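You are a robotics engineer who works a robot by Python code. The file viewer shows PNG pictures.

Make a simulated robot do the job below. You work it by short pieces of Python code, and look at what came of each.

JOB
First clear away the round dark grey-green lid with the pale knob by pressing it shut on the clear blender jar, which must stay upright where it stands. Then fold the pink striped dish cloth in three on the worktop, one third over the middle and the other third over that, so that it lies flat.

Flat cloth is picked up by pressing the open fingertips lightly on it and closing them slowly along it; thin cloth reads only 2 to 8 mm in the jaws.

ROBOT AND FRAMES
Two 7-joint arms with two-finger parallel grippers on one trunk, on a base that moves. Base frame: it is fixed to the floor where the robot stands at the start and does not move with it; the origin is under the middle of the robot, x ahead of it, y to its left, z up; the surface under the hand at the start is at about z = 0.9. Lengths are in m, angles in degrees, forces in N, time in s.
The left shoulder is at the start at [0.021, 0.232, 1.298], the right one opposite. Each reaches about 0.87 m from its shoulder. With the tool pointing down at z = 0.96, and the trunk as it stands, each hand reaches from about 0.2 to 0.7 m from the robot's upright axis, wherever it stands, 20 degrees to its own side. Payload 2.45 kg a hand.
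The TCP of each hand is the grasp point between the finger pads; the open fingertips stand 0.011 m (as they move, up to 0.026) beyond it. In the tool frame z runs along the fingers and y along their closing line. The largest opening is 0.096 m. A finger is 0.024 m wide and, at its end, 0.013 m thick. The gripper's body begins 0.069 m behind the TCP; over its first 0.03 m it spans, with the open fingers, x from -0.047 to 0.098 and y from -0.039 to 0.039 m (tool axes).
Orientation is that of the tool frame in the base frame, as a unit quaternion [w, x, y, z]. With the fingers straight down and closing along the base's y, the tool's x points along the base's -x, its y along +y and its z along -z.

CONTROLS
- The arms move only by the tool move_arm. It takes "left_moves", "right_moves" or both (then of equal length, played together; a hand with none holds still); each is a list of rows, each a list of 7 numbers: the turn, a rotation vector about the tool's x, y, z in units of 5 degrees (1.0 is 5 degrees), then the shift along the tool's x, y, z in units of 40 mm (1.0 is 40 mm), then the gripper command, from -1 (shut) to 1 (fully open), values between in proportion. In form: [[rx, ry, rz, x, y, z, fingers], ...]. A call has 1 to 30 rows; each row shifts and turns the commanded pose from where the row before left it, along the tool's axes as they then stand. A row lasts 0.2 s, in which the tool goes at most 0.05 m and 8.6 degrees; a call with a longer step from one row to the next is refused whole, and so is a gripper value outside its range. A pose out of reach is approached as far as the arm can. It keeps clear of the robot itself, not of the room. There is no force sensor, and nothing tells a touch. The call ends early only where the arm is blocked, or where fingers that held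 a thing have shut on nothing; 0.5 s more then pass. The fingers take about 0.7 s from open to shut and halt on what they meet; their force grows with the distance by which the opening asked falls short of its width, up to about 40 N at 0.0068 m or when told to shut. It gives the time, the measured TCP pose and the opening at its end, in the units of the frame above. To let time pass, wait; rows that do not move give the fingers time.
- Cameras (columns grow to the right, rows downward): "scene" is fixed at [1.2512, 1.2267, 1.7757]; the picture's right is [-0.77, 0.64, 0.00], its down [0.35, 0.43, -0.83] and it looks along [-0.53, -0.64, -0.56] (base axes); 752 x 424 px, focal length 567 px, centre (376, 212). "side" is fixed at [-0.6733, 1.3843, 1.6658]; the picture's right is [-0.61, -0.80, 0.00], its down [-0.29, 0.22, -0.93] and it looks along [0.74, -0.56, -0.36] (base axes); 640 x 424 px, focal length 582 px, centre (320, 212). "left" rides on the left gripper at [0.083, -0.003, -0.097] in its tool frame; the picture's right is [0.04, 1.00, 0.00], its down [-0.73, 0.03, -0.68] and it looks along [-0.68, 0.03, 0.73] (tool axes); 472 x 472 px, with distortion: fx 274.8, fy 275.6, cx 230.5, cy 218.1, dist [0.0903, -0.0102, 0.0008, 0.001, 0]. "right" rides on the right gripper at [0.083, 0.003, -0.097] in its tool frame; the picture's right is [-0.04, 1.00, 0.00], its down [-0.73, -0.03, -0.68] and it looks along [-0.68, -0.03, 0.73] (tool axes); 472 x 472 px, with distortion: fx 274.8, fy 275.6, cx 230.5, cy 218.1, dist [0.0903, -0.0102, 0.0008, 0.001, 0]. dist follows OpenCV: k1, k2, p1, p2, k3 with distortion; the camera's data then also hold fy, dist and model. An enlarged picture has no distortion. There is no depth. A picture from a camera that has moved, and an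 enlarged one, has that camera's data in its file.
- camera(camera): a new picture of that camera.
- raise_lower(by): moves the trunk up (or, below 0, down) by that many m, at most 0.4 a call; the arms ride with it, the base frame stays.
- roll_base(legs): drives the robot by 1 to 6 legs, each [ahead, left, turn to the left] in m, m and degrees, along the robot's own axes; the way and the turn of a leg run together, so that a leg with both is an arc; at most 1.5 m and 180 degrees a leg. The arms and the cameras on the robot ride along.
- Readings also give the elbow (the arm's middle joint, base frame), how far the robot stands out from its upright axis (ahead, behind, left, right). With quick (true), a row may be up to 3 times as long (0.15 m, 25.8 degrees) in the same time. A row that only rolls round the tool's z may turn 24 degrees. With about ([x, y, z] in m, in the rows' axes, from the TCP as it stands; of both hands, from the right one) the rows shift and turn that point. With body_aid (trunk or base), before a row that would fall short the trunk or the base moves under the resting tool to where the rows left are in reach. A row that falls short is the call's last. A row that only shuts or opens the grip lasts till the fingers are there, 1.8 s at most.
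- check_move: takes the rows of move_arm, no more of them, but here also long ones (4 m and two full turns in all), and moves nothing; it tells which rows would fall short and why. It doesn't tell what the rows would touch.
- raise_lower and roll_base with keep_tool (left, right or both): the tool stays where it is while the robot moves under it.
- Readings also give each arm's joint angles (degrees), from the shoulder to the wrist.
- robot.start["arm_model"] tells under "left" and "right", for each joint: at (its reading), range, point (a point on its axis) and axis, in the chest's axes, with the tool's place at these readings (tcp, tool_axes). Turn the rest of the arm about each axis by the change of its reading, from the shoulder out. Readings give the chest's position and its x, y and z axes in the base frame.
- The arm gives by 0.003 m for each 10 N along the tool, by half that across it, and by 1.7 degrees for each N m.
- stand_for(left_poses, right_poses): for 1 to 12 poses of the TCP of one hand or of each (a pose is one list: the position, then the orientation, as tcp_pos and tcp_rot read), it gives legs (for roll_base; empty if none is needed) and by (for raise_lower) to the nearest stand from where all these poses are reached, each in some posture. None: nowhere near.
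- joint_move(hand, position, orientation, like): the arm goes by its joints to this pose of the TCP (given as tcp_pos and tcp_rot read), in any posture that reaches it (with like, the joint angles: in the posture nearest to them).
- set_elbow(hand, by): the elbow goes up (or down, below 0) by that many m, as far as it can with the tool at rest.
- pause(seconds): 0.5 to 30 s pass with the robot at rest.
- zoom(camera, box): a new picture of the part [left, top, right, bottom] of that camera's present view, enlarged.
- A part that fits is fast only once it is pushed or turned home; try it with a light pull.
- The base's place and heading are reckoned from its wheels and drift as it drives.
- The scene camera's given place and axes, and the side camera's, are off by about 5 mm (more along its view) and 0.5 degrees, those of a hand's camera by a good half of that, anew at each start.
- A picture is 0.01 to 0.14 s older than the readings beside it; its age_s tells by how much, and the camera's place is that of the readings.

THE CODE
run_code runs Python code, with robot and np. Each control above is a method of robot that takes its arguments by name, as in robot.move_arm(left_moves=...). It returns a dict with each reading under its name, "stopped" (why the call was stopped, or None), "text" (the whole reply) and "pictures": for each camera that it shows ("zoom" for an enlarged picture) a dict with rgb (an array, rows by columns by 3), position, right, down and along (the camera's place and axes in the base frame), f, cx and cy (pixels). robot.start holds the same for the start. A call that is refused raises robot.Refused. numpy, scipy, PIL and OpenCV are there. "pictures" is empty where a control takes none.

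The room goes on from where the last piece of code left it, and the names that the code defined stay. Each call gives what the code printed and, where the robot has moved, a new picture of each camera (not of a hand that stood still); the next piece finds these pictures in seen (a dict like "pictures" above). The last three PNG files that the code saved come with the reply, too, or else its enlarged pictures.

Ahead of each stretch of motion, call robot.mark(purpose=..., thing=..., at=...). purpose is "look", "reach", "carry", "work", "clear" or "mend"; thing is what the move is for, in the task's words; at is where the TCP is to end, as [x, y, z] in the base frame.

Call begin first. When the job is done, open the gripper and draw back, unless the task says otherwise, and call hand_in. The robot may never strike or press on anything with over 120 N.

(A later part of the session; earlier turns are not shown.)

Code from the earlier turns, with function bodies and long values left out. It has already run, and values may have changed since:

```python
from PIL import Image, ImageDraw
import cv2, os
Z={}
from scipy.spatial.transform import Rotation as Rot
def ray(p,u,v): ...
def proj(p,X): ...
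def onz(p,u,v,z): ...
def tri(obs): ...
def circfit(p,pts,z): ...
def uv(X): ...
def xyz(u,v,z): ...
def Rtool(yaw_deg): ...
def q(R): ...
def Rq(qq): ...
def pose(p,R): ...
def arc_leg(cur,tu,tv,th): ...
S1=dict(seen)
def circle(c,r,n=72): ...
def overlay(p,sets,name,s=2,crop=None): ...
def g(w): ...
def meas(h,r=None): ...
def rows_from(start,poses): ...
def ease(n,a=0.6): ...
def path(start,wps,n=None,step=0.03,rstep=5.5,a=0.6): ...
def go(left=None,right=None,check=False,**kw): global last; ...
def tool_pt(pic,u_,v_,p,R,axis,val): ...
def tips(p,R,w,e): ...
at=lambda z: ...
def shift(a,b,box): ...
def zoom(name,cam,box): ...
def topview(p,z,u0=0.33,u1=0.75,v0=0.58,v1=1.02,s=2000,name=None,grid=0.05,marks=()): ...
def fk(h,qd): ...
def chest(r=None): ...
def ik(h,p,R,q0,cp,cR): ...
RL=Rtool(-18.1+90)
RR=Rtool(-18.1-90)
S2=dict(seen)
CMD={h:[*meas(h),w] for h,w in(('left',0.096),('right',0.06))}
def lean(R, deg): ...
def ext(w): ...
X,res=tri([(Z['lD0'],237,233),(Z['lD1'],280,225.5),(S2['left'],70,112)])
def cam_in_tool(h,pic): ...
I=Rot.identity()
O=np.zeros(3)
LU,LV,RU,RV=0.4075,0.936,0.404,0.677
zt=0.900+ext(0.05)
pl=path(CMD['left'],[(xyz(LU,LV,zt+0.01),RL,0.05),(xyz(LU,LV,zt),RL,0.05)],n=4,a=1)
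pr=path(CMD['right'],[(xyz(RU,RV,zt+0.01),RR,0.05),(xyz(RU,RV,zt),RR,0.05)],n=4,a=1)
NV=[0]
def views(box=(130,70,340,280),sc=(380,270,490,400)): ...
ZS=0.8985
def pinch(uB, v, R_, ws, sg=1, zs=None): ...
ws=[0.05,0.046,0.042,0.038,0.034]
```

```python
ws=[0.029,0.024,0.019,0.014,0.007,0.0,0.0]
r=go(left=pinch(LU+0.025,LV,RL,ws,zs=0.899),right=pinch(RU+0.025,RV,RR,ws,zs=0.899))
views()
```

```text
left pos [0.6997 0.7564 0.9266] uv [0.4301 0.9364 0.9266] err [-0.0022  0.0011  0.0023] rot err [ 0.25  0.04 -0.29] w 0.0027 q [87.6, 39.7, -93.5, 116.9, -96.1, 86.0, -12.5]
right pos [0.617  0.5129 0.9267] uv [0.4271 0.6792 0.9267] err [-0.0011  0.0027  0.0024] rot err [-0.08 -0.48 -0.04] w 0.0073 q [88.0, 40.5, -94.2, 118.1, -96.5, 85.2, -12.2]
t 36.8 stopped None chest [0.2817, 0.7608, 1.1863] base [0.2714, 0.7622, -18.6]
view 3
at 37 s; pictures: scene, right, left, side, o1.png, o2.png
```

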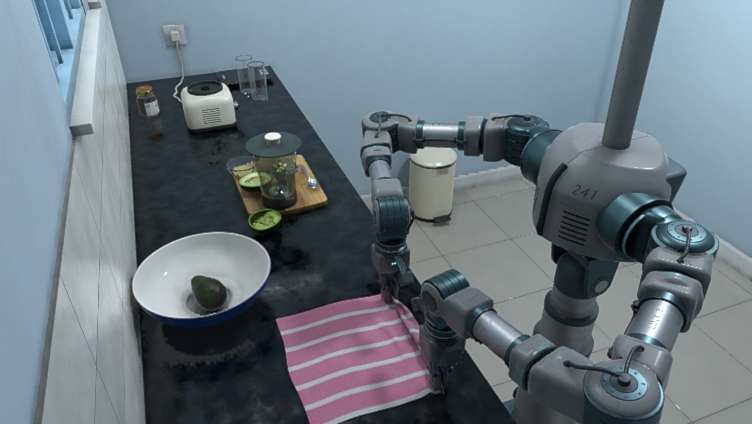

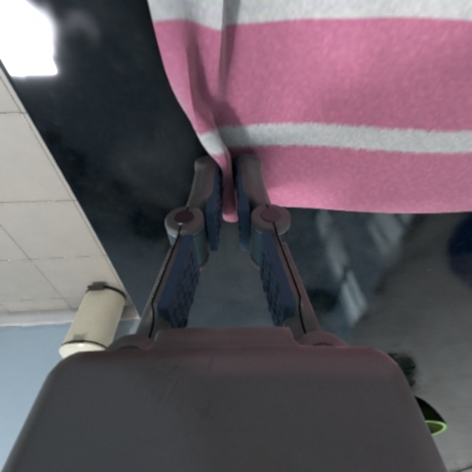

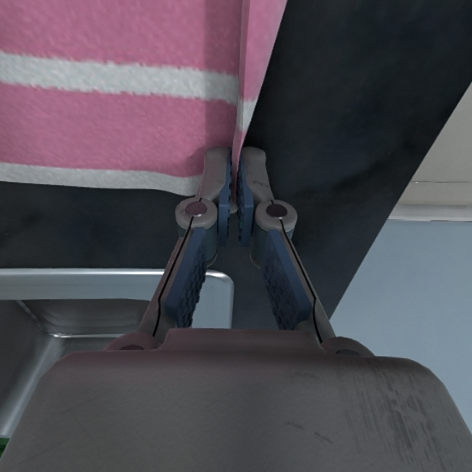

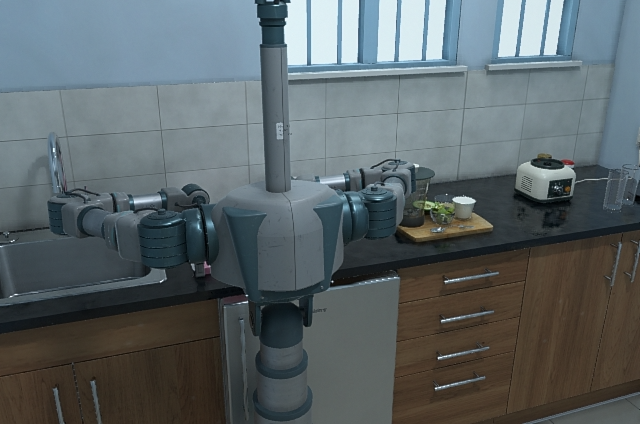

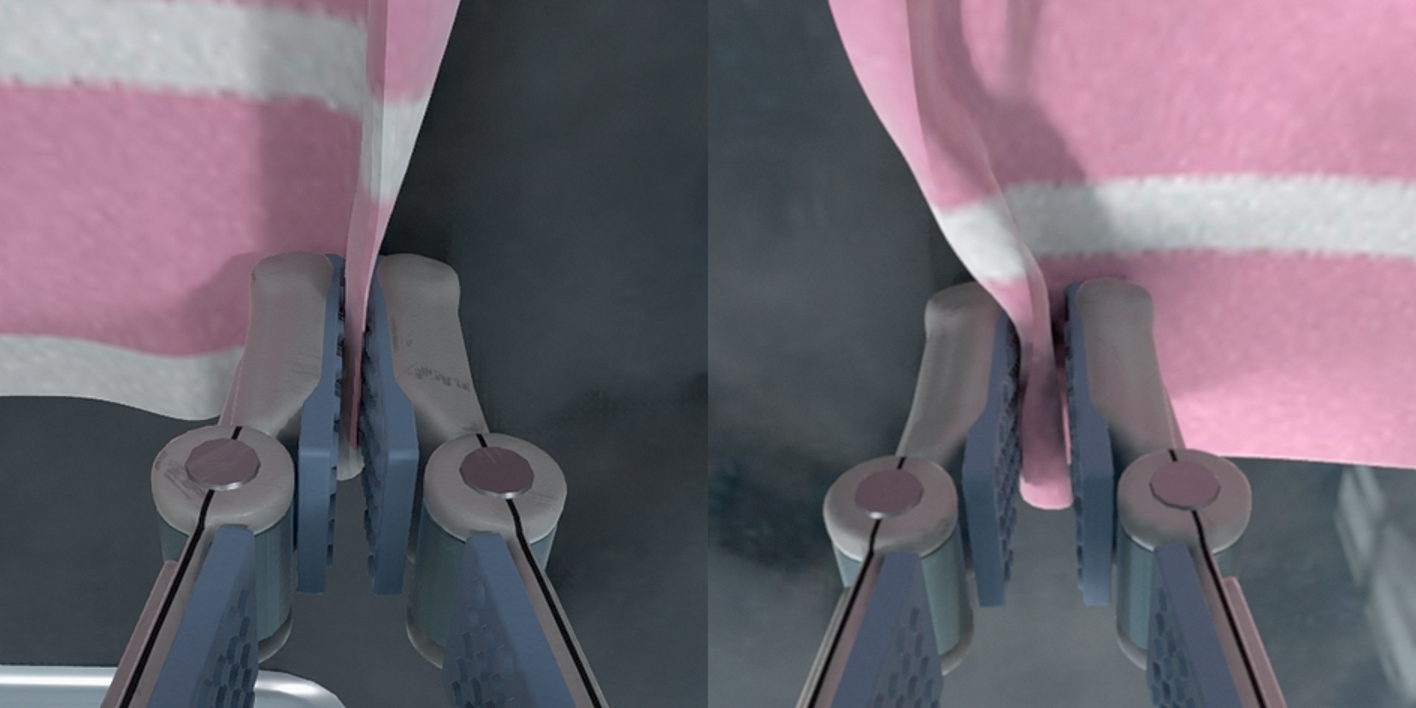

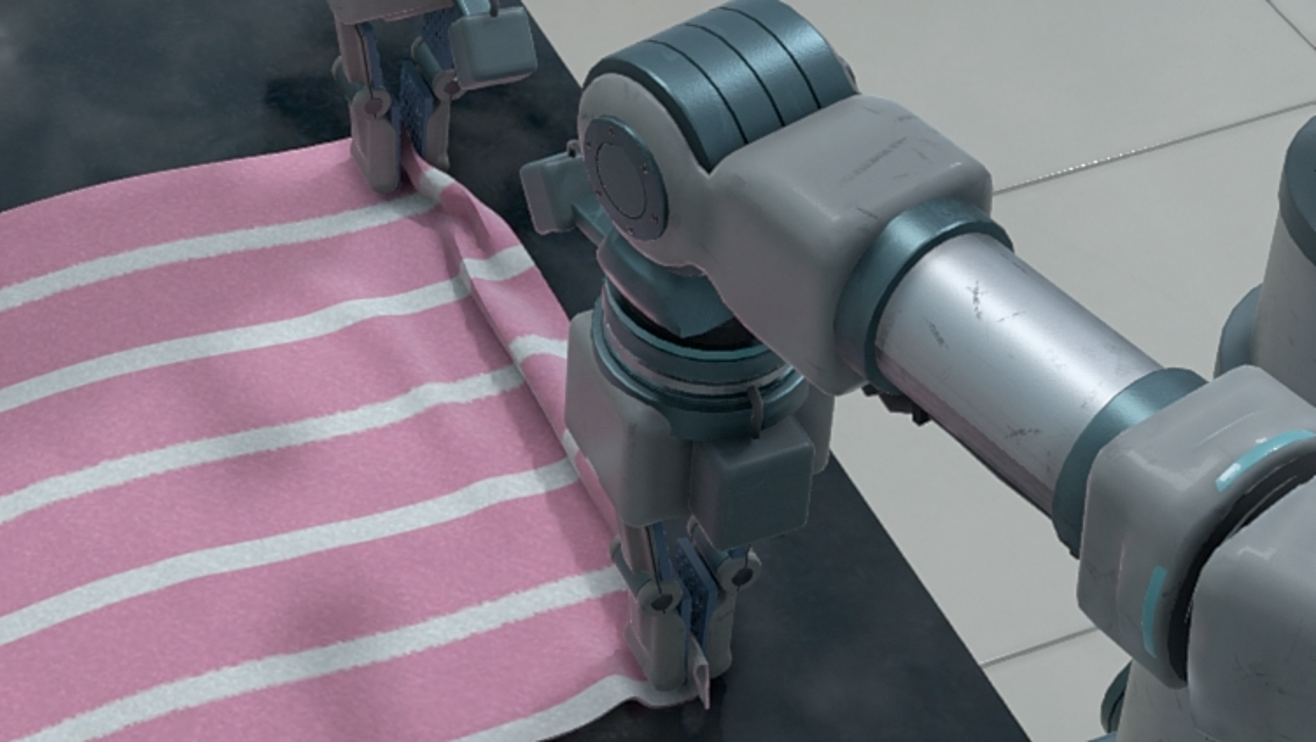

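```python
def tp(u,v,z,R_,l,w=0.0):
    Rr=lean(R_,l);return (xyz(u,v,z)-Rr.apply([0,0,ext(w)]),Rr,w)
def both(seq,dl=0.002,dr=-0.002,lv=None,rv=None):
    lv=LV if lv is None else lv;rv=RV if rv is None else rv
    return dict(left=[tp(s[0]+dl,lv,s[1],RL,s[2],s[3] if len(s)>3 else 0) for s in seq],right=[tp(s[0]+dr,rv,s[1],RR,s[2],s[3] if len(s)>3 else 0) for s in seq])
seq=[(0.485-0.055*np.cos(a),0.901+0.060*np.sin(a),25*a/np.pi) for a in np.radians([8,22,38,54,70,86,100])]
robot.mark(purpose='work',thing='pink striped dish cloth, near third over the middle',at=xyz(0.55,RV,0.935).tolist())
r=go(**both(seq))
views(box=(60,0,410,350),sc=(340,260,480,410))
```

```text
left pos [0.7689 0.7342 0.9857] uv [0.5028 0.9367 0.9857] err [0.0004 0.0007 0.001 ] rot err [-0.01 -0.15  0.06] w 0.0027 q [91.4, 31.3, -88.7, 90.6, -79.0, 97.7, -29.5]
right pos [0.6841 0.4905 0.9827] uv [0.4979 0.6788 0.9827] err [-0.0002  0.0019 -0.002 ] rot err [ 0.13 -0.17 -0.12] w 0.0023 q [92.2, 32.0, -90.3, 91.7, -78.1, 96.5, -29.8]
t 39.1 stopped None chest [0.2846, 0.7586, 1.1874] base [0.2715, 0.7621, -18.6]
view 4
at 39 s; pictures: scene, right, left, side, o1.png, o2.png
```

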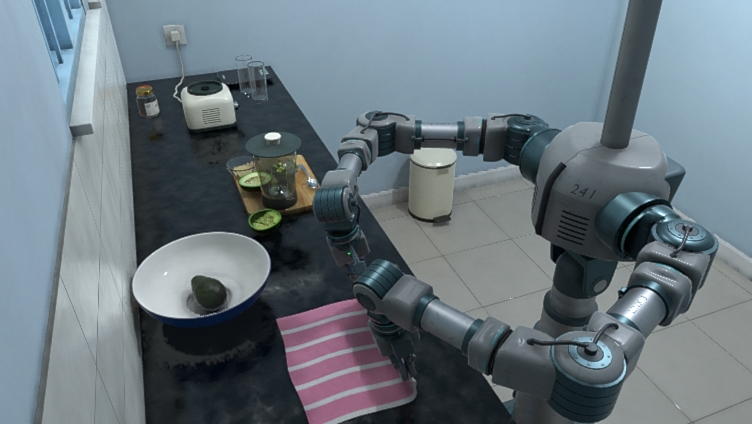

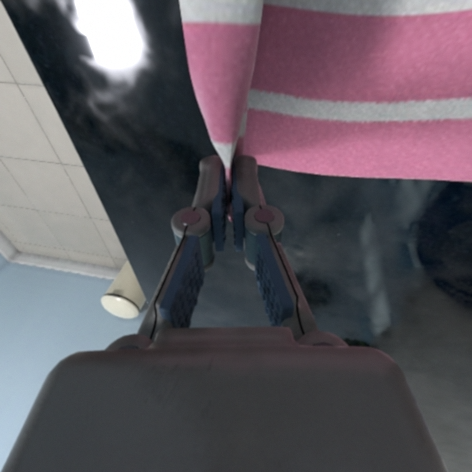

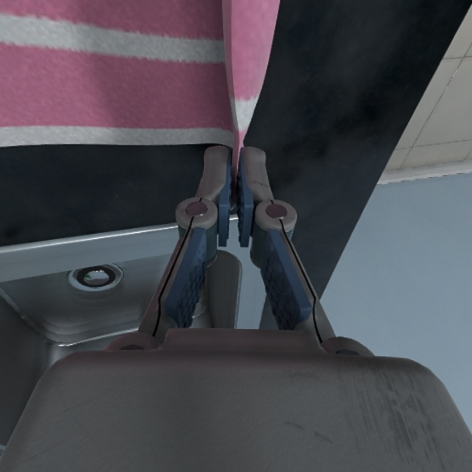

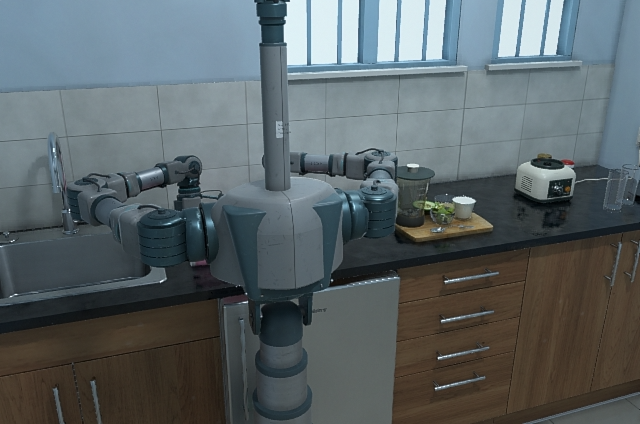

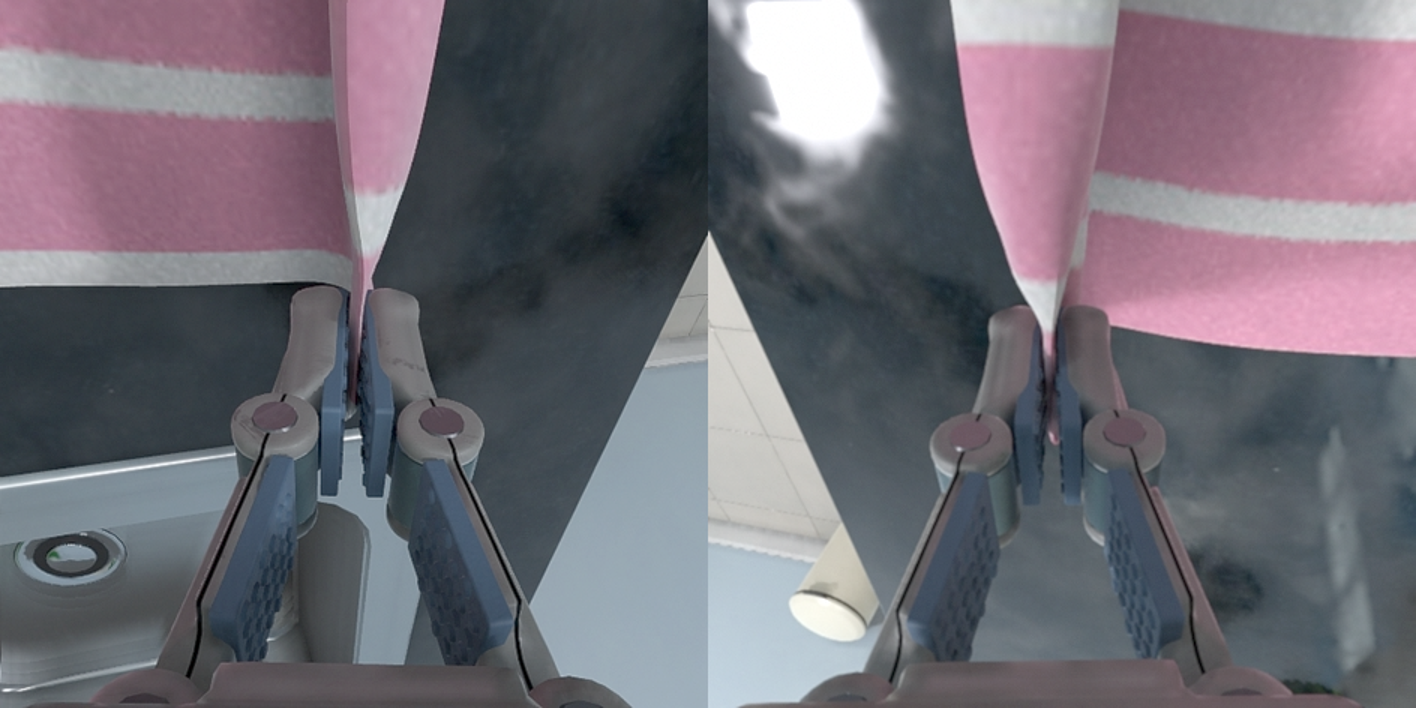

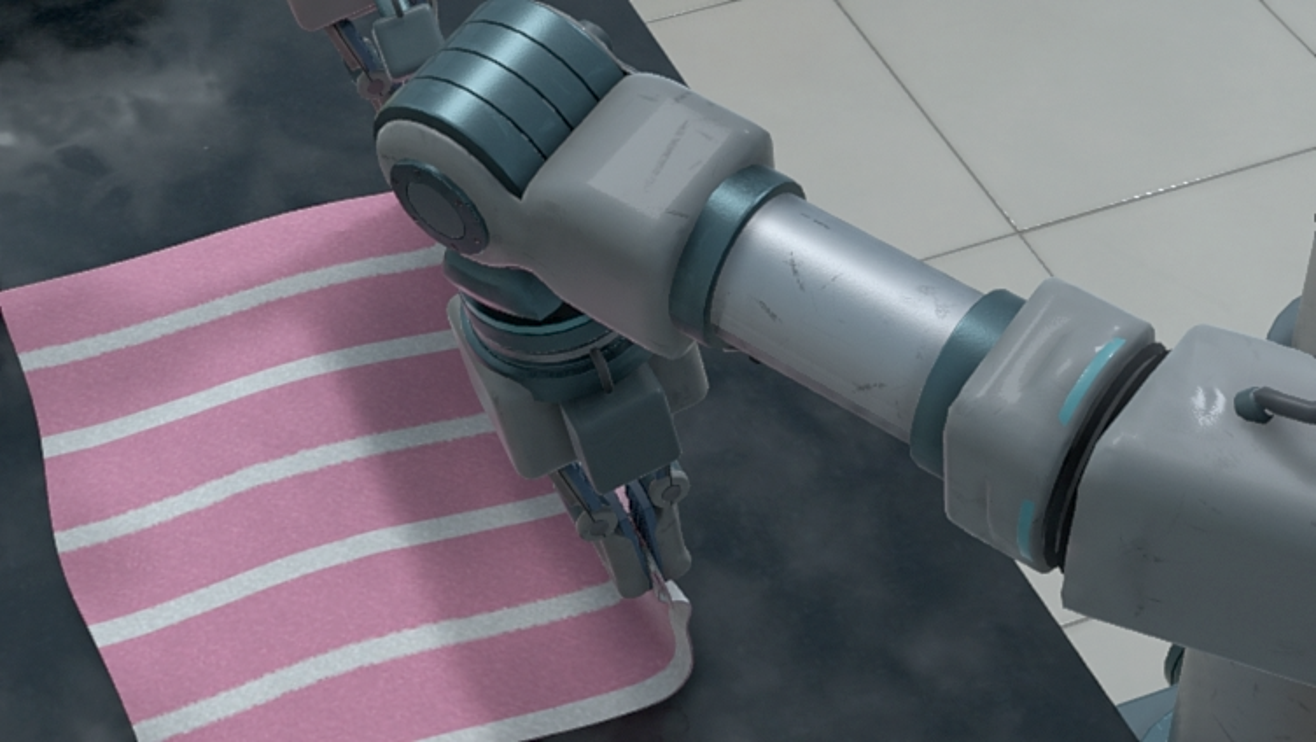

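```python
seq=[(0.508,0.953,17),(0.520,0.943,20),(0.530,0.930,23),(0.536,0.920,24.5),(0.538,0.916,25)]
r=go(**both(seq))
views(box=(60,0,410,350),sc=(320,270,460,420))
os.replace('o1.png','p1.png')
robot.mark(purpose='clear',thing='pink striped dish cloth',at=xyz(0.552,RV,0.945).tolist())
seq=[(0.538,0.917,25,0.015),(0.538,0.919,25,0.032),(0.538,0.921,25,0.05)]
r=go(**both(seq))
views(box=(60,0,410,350),sc=(320,270,460,420))
```

```text
left pos [0.8154 0.7182 0.9392] uv [0.5519 0.936  0.9392] err [ 0.0012 -0.0004  0.0003] rot err [ 0.01 -0.19  0.25] w 0.0027 q [86.8, 20.2, -90.6, 63.2, -76.3, 103.3, -45.1]
right pos [0.7308 0.476  0.9372] uv [0.5468 0.6795 0.9372] err [ 0.0008  0.0023 -0.0017] rot err [ 0.01 -0.27 -0.08] w 0.0023 q [87.4, 20.6, -92.0, 64.2, -75.3, 102.4, -45.4]
t 40.5 stopped None chest [0.2847, 0.7586, 1.1874] base [0.2715, 0.7621, -18.6]
view 5
left pos [0.8144 0.7195 0.9422] uv [0.5506 0.9369 0.9422] err [ 0.0006  0.0008 -0.0007] rot err [-0.05 -0.1   0.27] w 0.0496 q [87.1, 20.1, -90.4, 63.0, -76.1, 103.7, -45.1]
right pos [0.7304 0.4758 0.9408] uv [0.5464 0.6792 0.9408] err [ 0.0009  0.002  -0.0021] rot err [ 0.04 -0.12 -0.08] w 0.0504 q [87.6, 20.7, -91.9, 64.2, -75.1, 102.8, -45.3]
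t 41.4 stopped None chest [0.2848, 0.7585, 1.1874] base [0.2715, 0.7622, -18.6]
view 6
at 42 s; pictures: scene, right, left, side, p1.png, o1.png, o2.png
```

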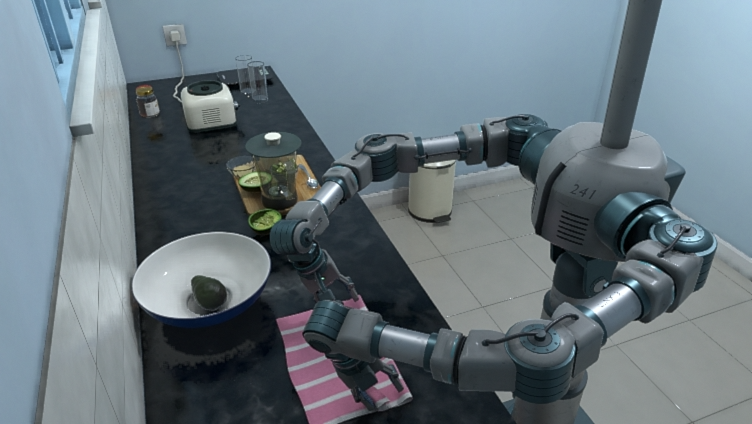

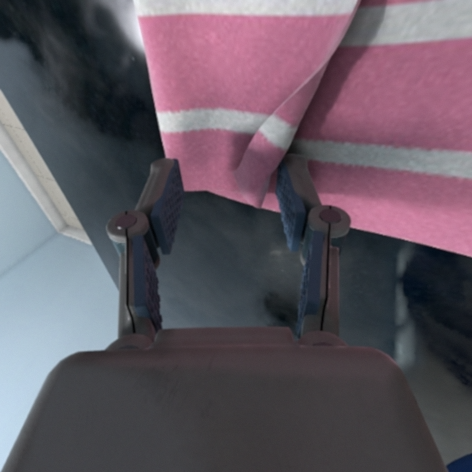

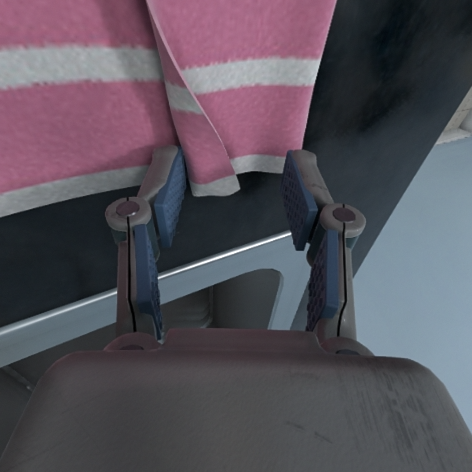

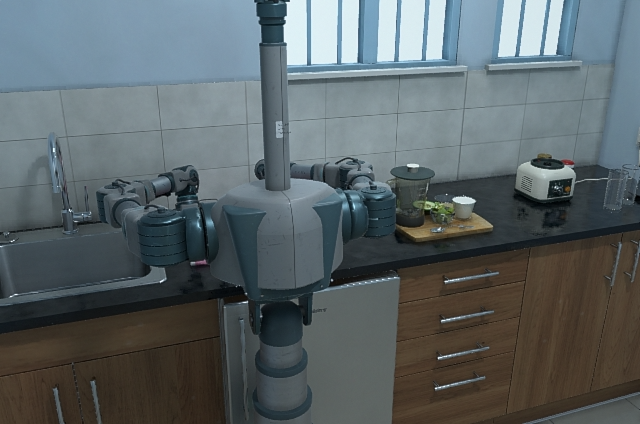

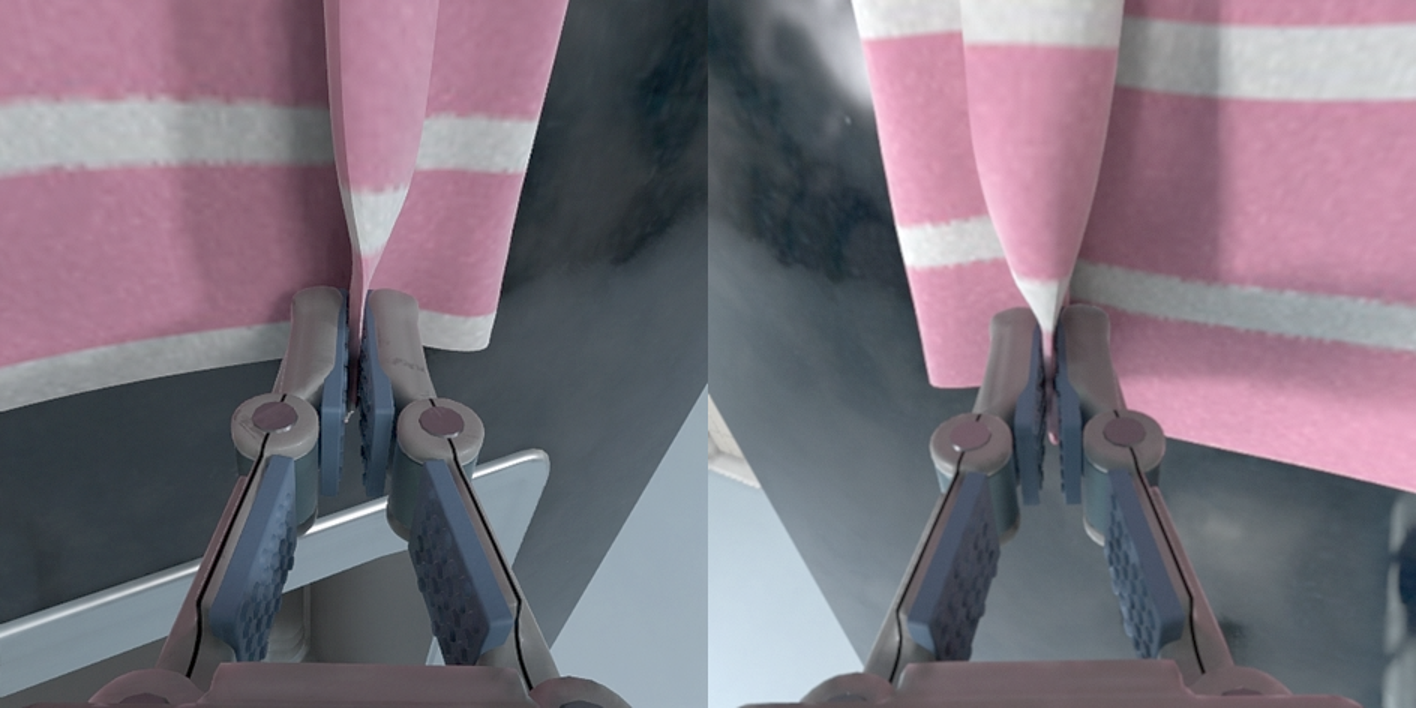

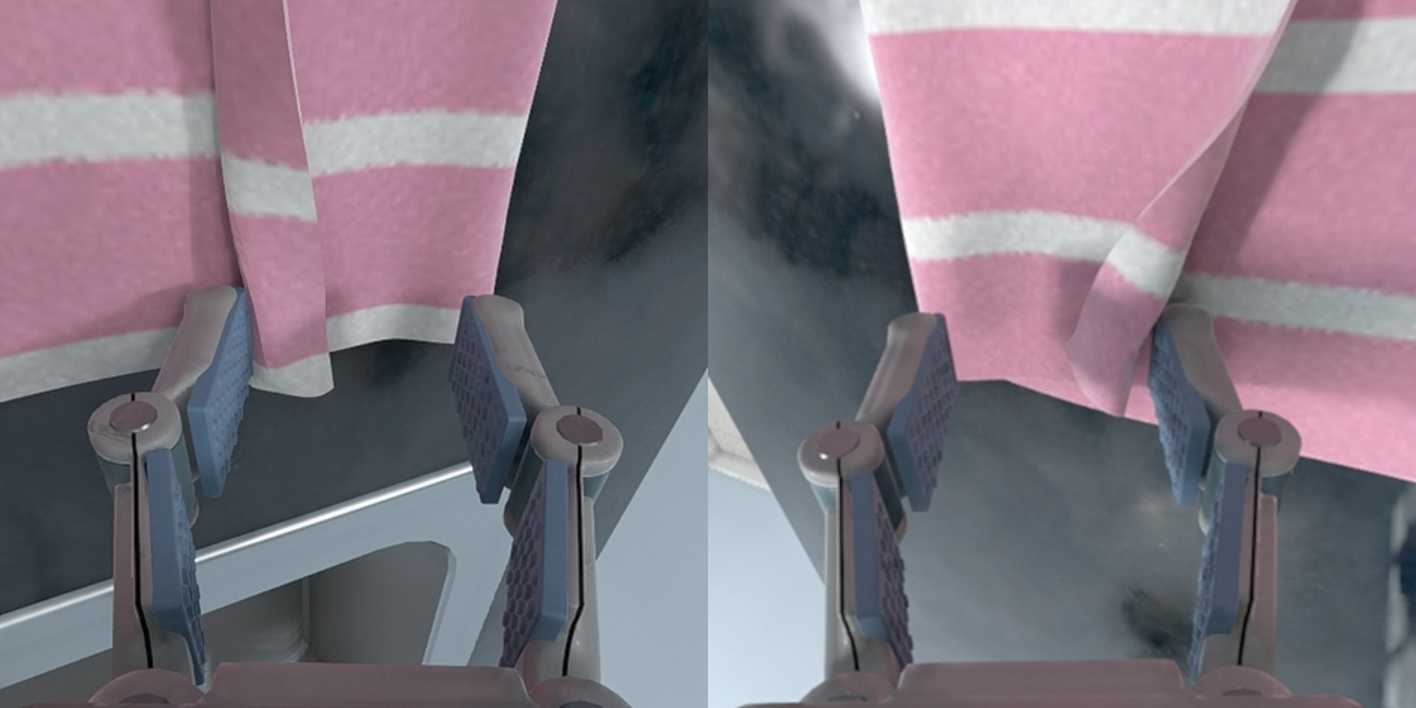

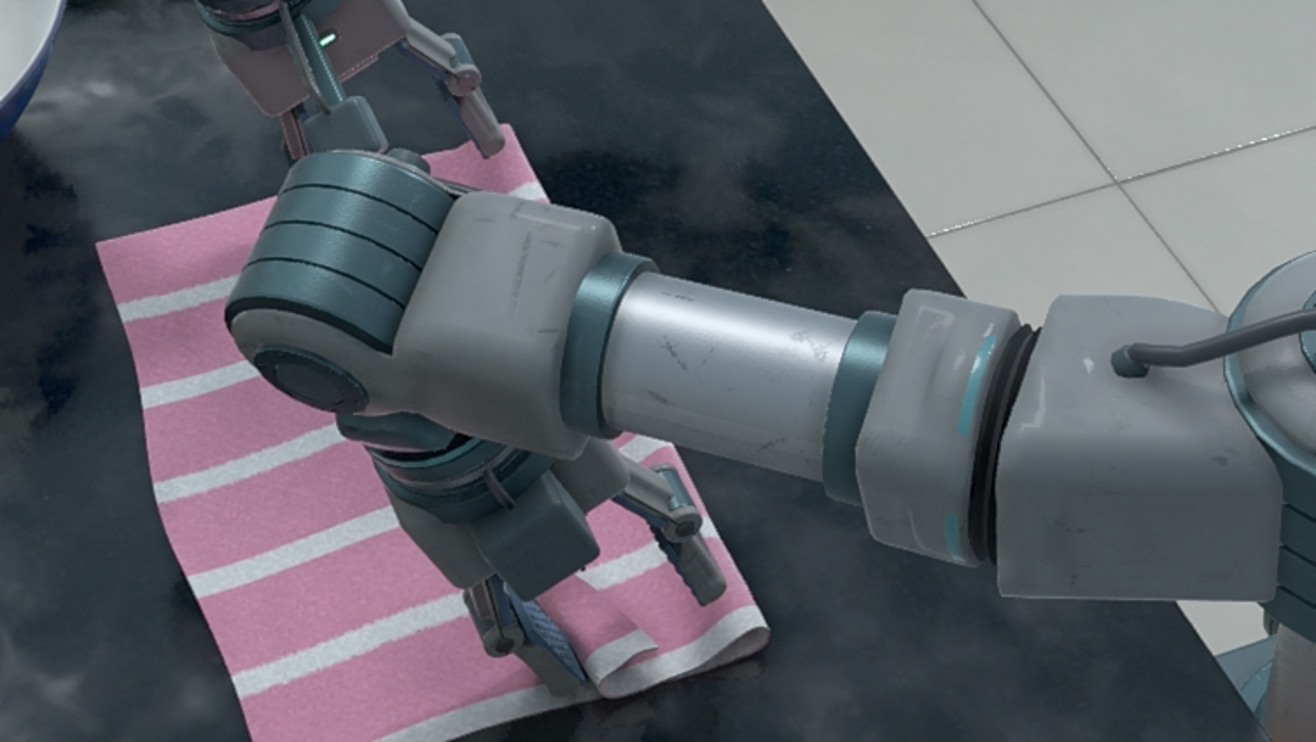

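```python
# scene camera bias from the corner D and A seen before by hand cameras
for n,a,tru in(('D',(836/1.75,667/1.75),xyz(0.383,0.960,0.901)),('A',(484/1.75,102/1.75),xyz(0.380,0.655,0.901))):
    print(n,uv(onz(Z['S1'],*a,0.901)),uv(tru))
X,res=tri([(Z['L6'],333/1.5,390/1.5),(Z['S6'],657/1.75,648/1.75)]);print(uv(X),res)
for z in(0.91,0.915,0.92,0.925):
    print(z,'Lcorner',uv(onz(Z['L6'],333/1.5,390/1.5,z)),'Ledge',uv(onz(Z['L6'],322/1.5,290/1.5,z)),'Rcorner',uv(onz(Z['R6'],(1067-708)/1.5,350/1.5,z)),'scene',uv(onz(Z['S6'],657/1.75,648/1.75,z)))
print('fold L',uv(onz(Z['L6'],500/1.5,280/1.5,0.908)),'fold R',uv(onz(Z['R6'],(915-708)/1.5,300/1.5,0.908)),'B',uv(onz(Z['S6'],96/1.75,243/1.75,0.901)),uv(onz(Z['sc_cloth'],89.5,126.5,0.901)))
```

```text
D [0.3886 0.9567 0.901 ] [0.383 0.96  0.901]
A [0.3833 0.656  0.901 ] [0.38  0.655 0.901]
[0.5436 0.9476 0.9205] [array([-0.0015,  0.0003,  0.0006]), array([ 0.0015, -0.0003, -0.0006])]
0.91 Lcorner [0.5404 0.9563 0.91  ] Ledge [0.5444 0.9237 0.91  ] Rcorner [0.536  0.6709 0.91  ] scene [0.5387 0.9396 0.91  ]
0.915 Lcorner [0.5428 0.952  0.915 ] Ledge [0.5466 0.9207 0.915 ] Rcorner [0.5383 0.6747 0.915 ] scene [0.5403 0.9432 0.915 ]
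0.92 Lcorner [0.5452 0.9477 0.92  ] Ledge [0.5488 0.9177 0.92  ] Rcorner [0.5406 0.6784 0.92  ] scene [0.5418 0.9467 0.92  ]
0.925 Lcorner [0.5475 0.9433 0.925 ] Ledge [0.551  0.9148 0.925 ] Rcorner [0.5429 0.6821 0.925 ] scene [0.5434 0.9503 0.925 ]
fold L [0.4863 0.9324 0.908 ] fold R [0.4856 0.675  0.908 ] B [0.6822 0.647  0.901 ] [0.6866 0.6465 0.901 ]
at 42 s; pictures: none, as the robot has not moved
```

```python
robot.mark(purpose='work',thing='pink striped dish cloth, smoothing the folded edge',at=xyz(0.60,RV,0.938).tolist())
seq=[(0.542,0.920,19,0.05),(0.547,0.918,12,0.05),(0.552,0.915,5,0.05),(0.556,0.912,0,0.05)]
r=go(**both(seq))
views(box=(60,0,410,350),sc=(320,270,460,420))
```

```text
left pos [0.821  0.7164 0.9366] uv [0.5578 0.936  0.9366] err [-0.0002  0.0001  0.0004] rot err [ 0.04 -0.25  0.12] w 0.0496 q [89.7, 30.6, -93.0, 88.8, -92.5, 85.4, -31.2]
right pos [0.7387 0.4738 0.9341] uv [0.5549 0.6799 0.9341] err [ 0.0018  0.0024 -0.0021] rot err [ 0.32 -0.05 -0.13] w 0.0504 q [89.6, 30.9, -93.3, 89.1, -92.2, 85.1, -31.8]
t 43.1 stopped None chest [0.2837, 0.7597, 1.1864] base [0.2715, 0.7621, -18.6]
view 7
at 43 s; pictures: scene, right, left, side, o1.png, o2.png
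```

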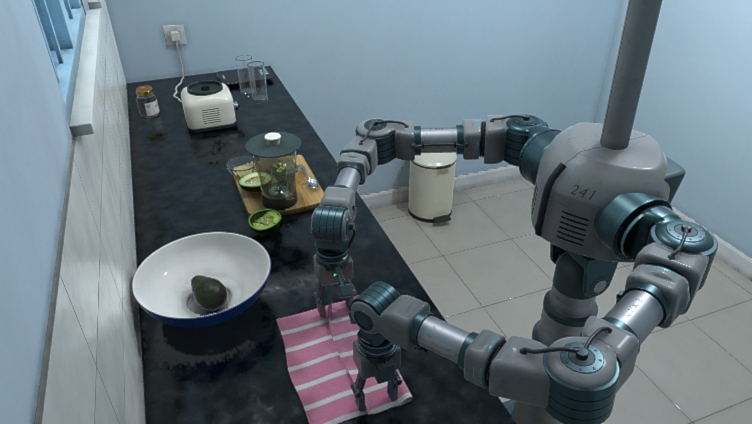

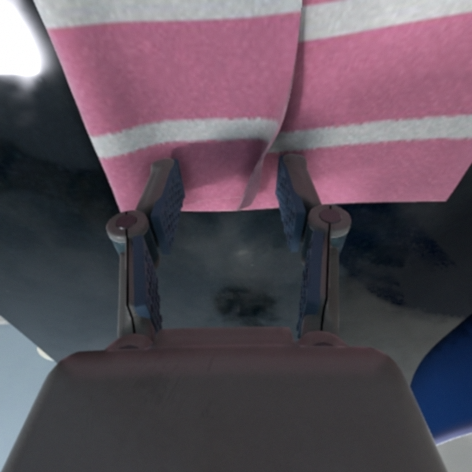

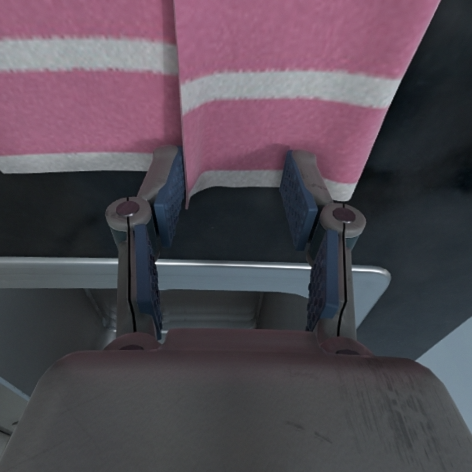

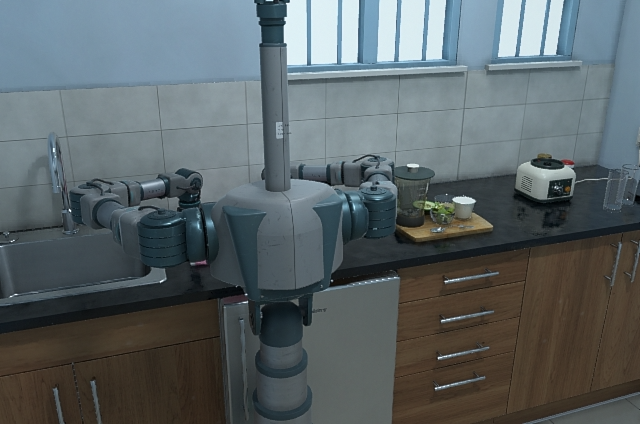

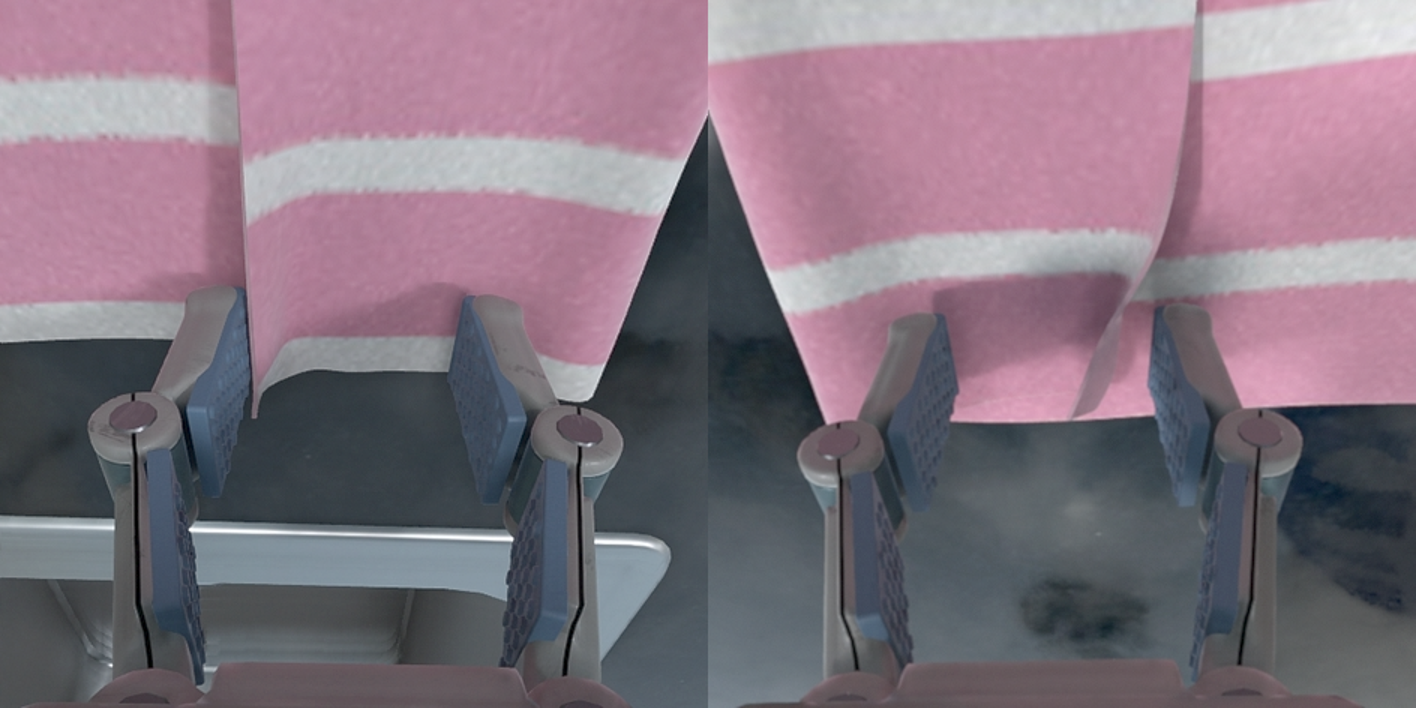

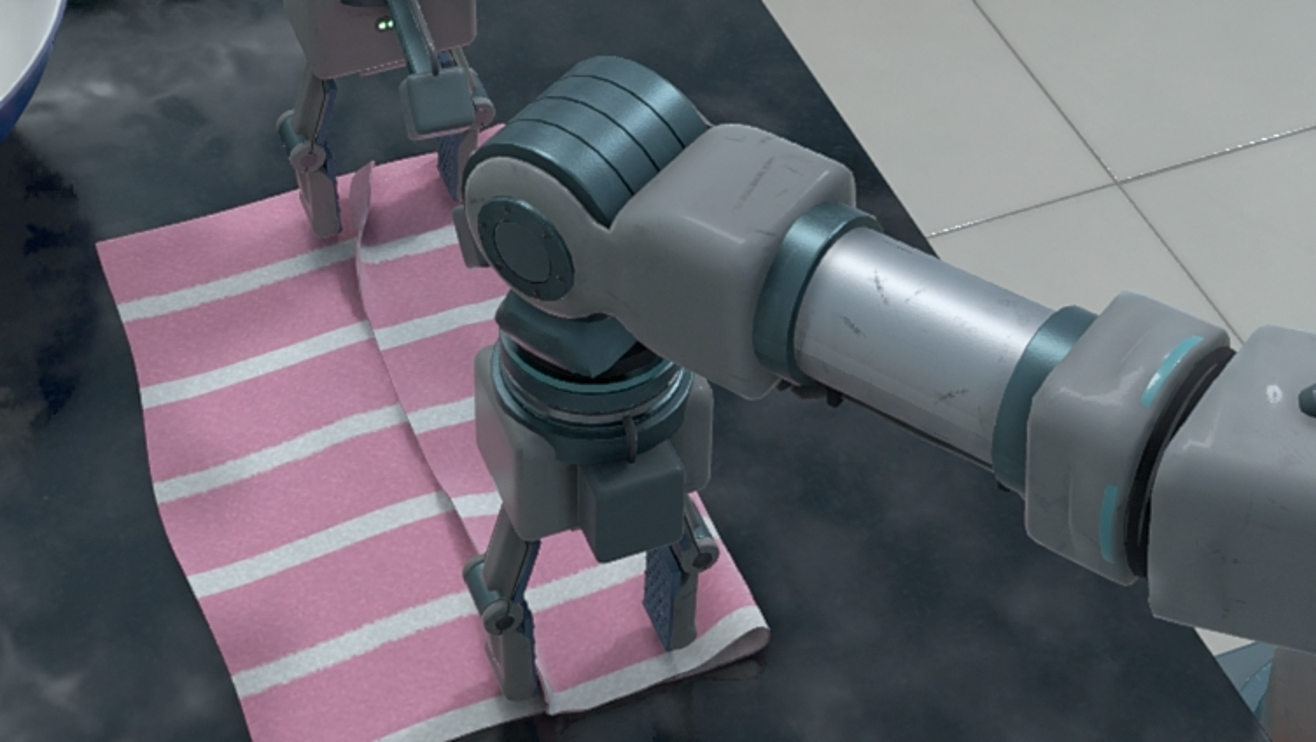

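```python
S3=dict(seen)
print('B',uv(onz(S3['right'],447,201,0.901)),uv(onz(S3['right'],470,164,0.901)),'C',uv(onz(S3['left'],3,174,0.901)))
for z in(0.98,0.99,1.0):
    c_,rr,s=circfit(S2['right'],[(58,292),(75,262),(185,232),(250,249),(300,293),(75,327)],z);print(z,uv([*c_,z]),rr,s)
    c_,rr,s=circfit(S1['right'],[(251,212),(411,188),(340,143),(310,258),(275,168),(390,157),(265,243)],z);print(z,uv([*c_,z]),rr,s)
topview(Z['S7'],0.901,name='o1.png',u0=0.45,u1=0.72,v0=0.62,v1=0.99)
```

```text
B [0.6777 0.6491 0.901 ] [0.6769 0.6736 0.901 ] C [0.6829 0.9486 0.901 ]
0.98 [0.8273 0.537  0.98  ] 0.15001283103983487 0.001701475574794221
0.98 [0.8243 0.5523 0.98  ] 0.14714900858511823 0.002036269619821238
0.99 [0.8089 0.541  0.99  ] 0.1417339772296886 0.0016075751567592319
0.99 [0.8155 0.5481 0.99  ] 0.14363542194268658 0.0019876480911722046
1.0 [0.7904 0.545  1.    ] 0.13345512341954666 0.001513674738724227
1.0 [0.8066 0.5439 1.    ] 0.14012183530025357 0.0019390265625231521
at 43 s; pictures: o1.png
```

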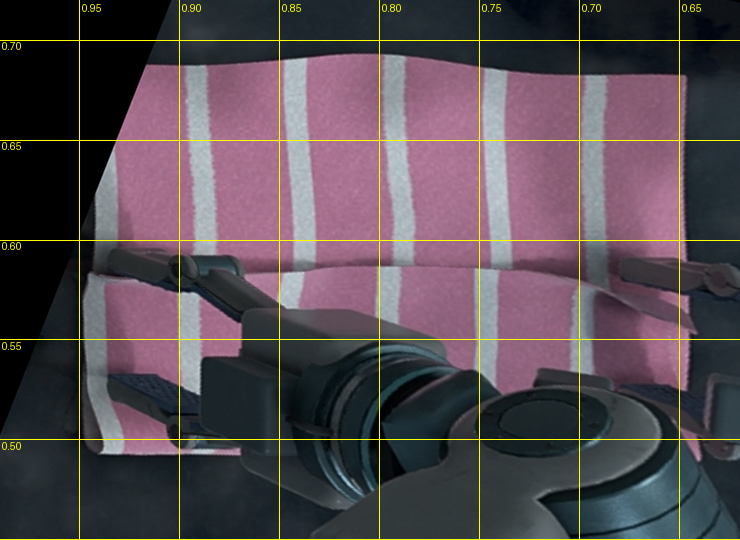

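```python
LV2,RV2=0.933,0.680
LU2,RU2=0.665,0.657
pl=path(CMD['left'],[tp(0.62,0.935,0.912,RL,0,0.05),tp(LU2,LV2,0.912,RL,0,0.046)],n=7)
pr=path(CMD['right'],[tp(0.615,0.678,0.913,RR,0,0.05),tp(RU2,RV2,0.913,RR,0,0.046)],n=7)
robot.mark(purpose='reach',thing='pink striped dish cloth, far corners',at=xyz(RU2,RV2,0.924).tolist())
r=go(left=pl,right=pr)
views(box=(60,0,410,350),sc=(270,270,430,420))
```

```text
left pos [0.9224 0.6814 0.9379] uv [0.6651 0.9342 0.9379] err [0.0004 0.0012 0.0012] rot err [-0.13  0.19  0.12] w 0.0461 q [89.3, 15.0, -91.6, 51.9, -90.8, 86.1, -52.7]
right pos [0.8374 0.4435 0.9347] uv [0.6582 0.6817 0.9347] err [ 0.0017  0.0013 -0.003 ] rot err [ 0.16 -0.03 -0.13] w 0.047 q [89.2, 16.2, -92.0, 54.7, -90.7, 85.8, -51.6]
t 45.5 stopped None chest [0.2863, 0.7591, 1.1859] base [0.2715, 0.7621, -18.6]
view 8
at 46 s; pictures: scene, right, left, side, o1.png, o2.png
```

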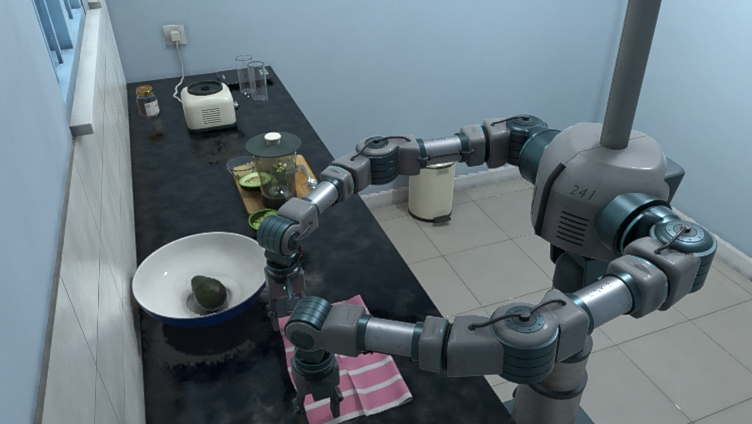

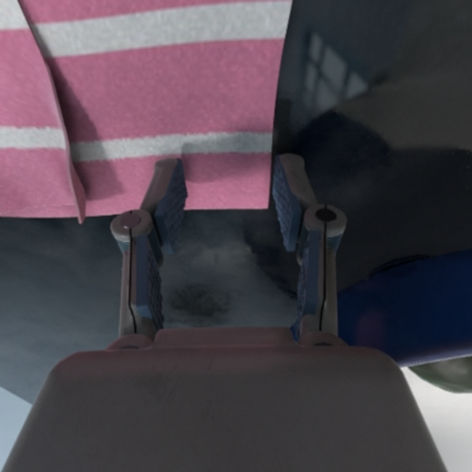

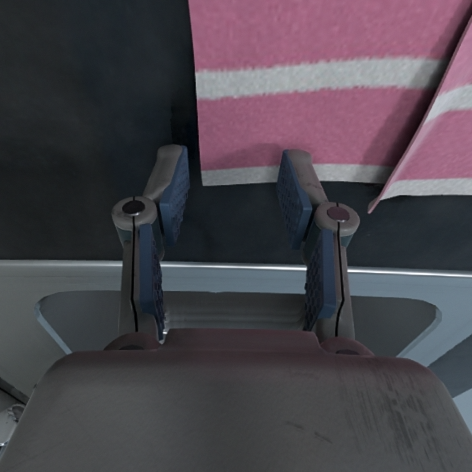

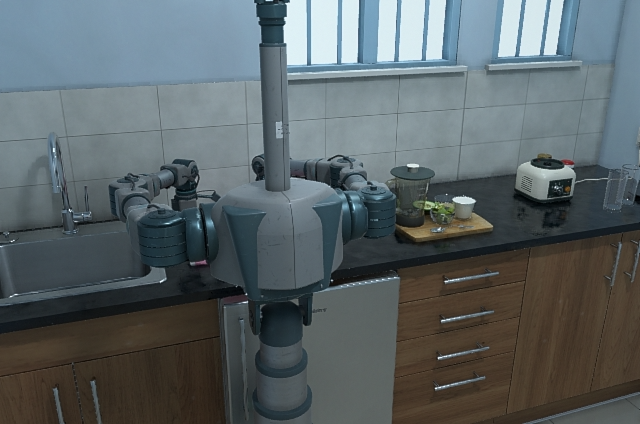

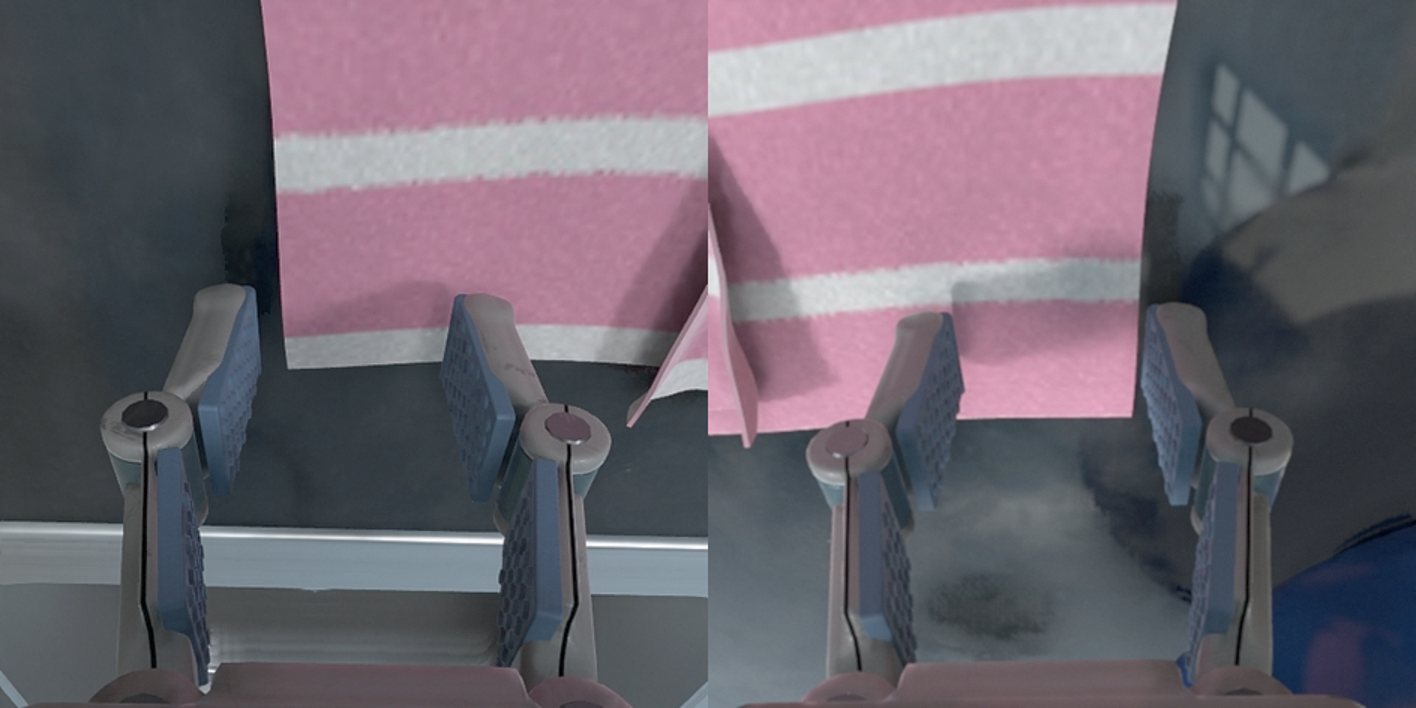

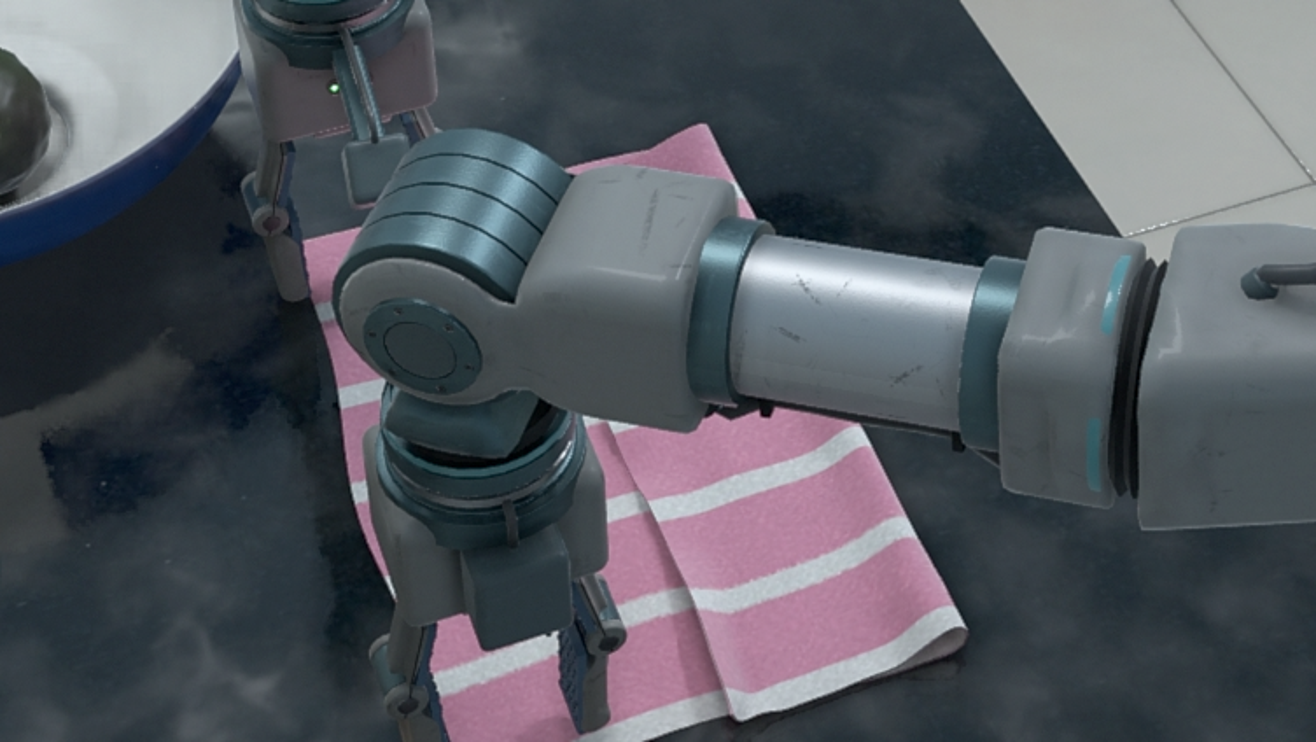

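```python
S4=dict(seen)
zoom('a1','left',[300,0,472,240]);zoom('a2','right',[0,0,172,240]);zoom('a3','scene',[330,360,420,424])
r=robot.pause(seconds=1.5);last=r
zoom('b1','left',[300,0,472,240]);zoom('b2','right',[0,0,172,240]);zoom('b3','scene',[330,360,420,424])
Image.fromarray(np.vstack([np.hstack([Z['a1']['rgb'],Z['a2']['rgb']]),np.hstack([Z['b1']['rgb'],Z['b2']['rgb']])])).save('o1.png')
Image.fromarray(np.vstack([Z['a3']['rgb'],Z['b3']['rgb']])).save('o2.png')
```

```text
at 47 s; pictures: scene, side, o1.png, o2.png
```

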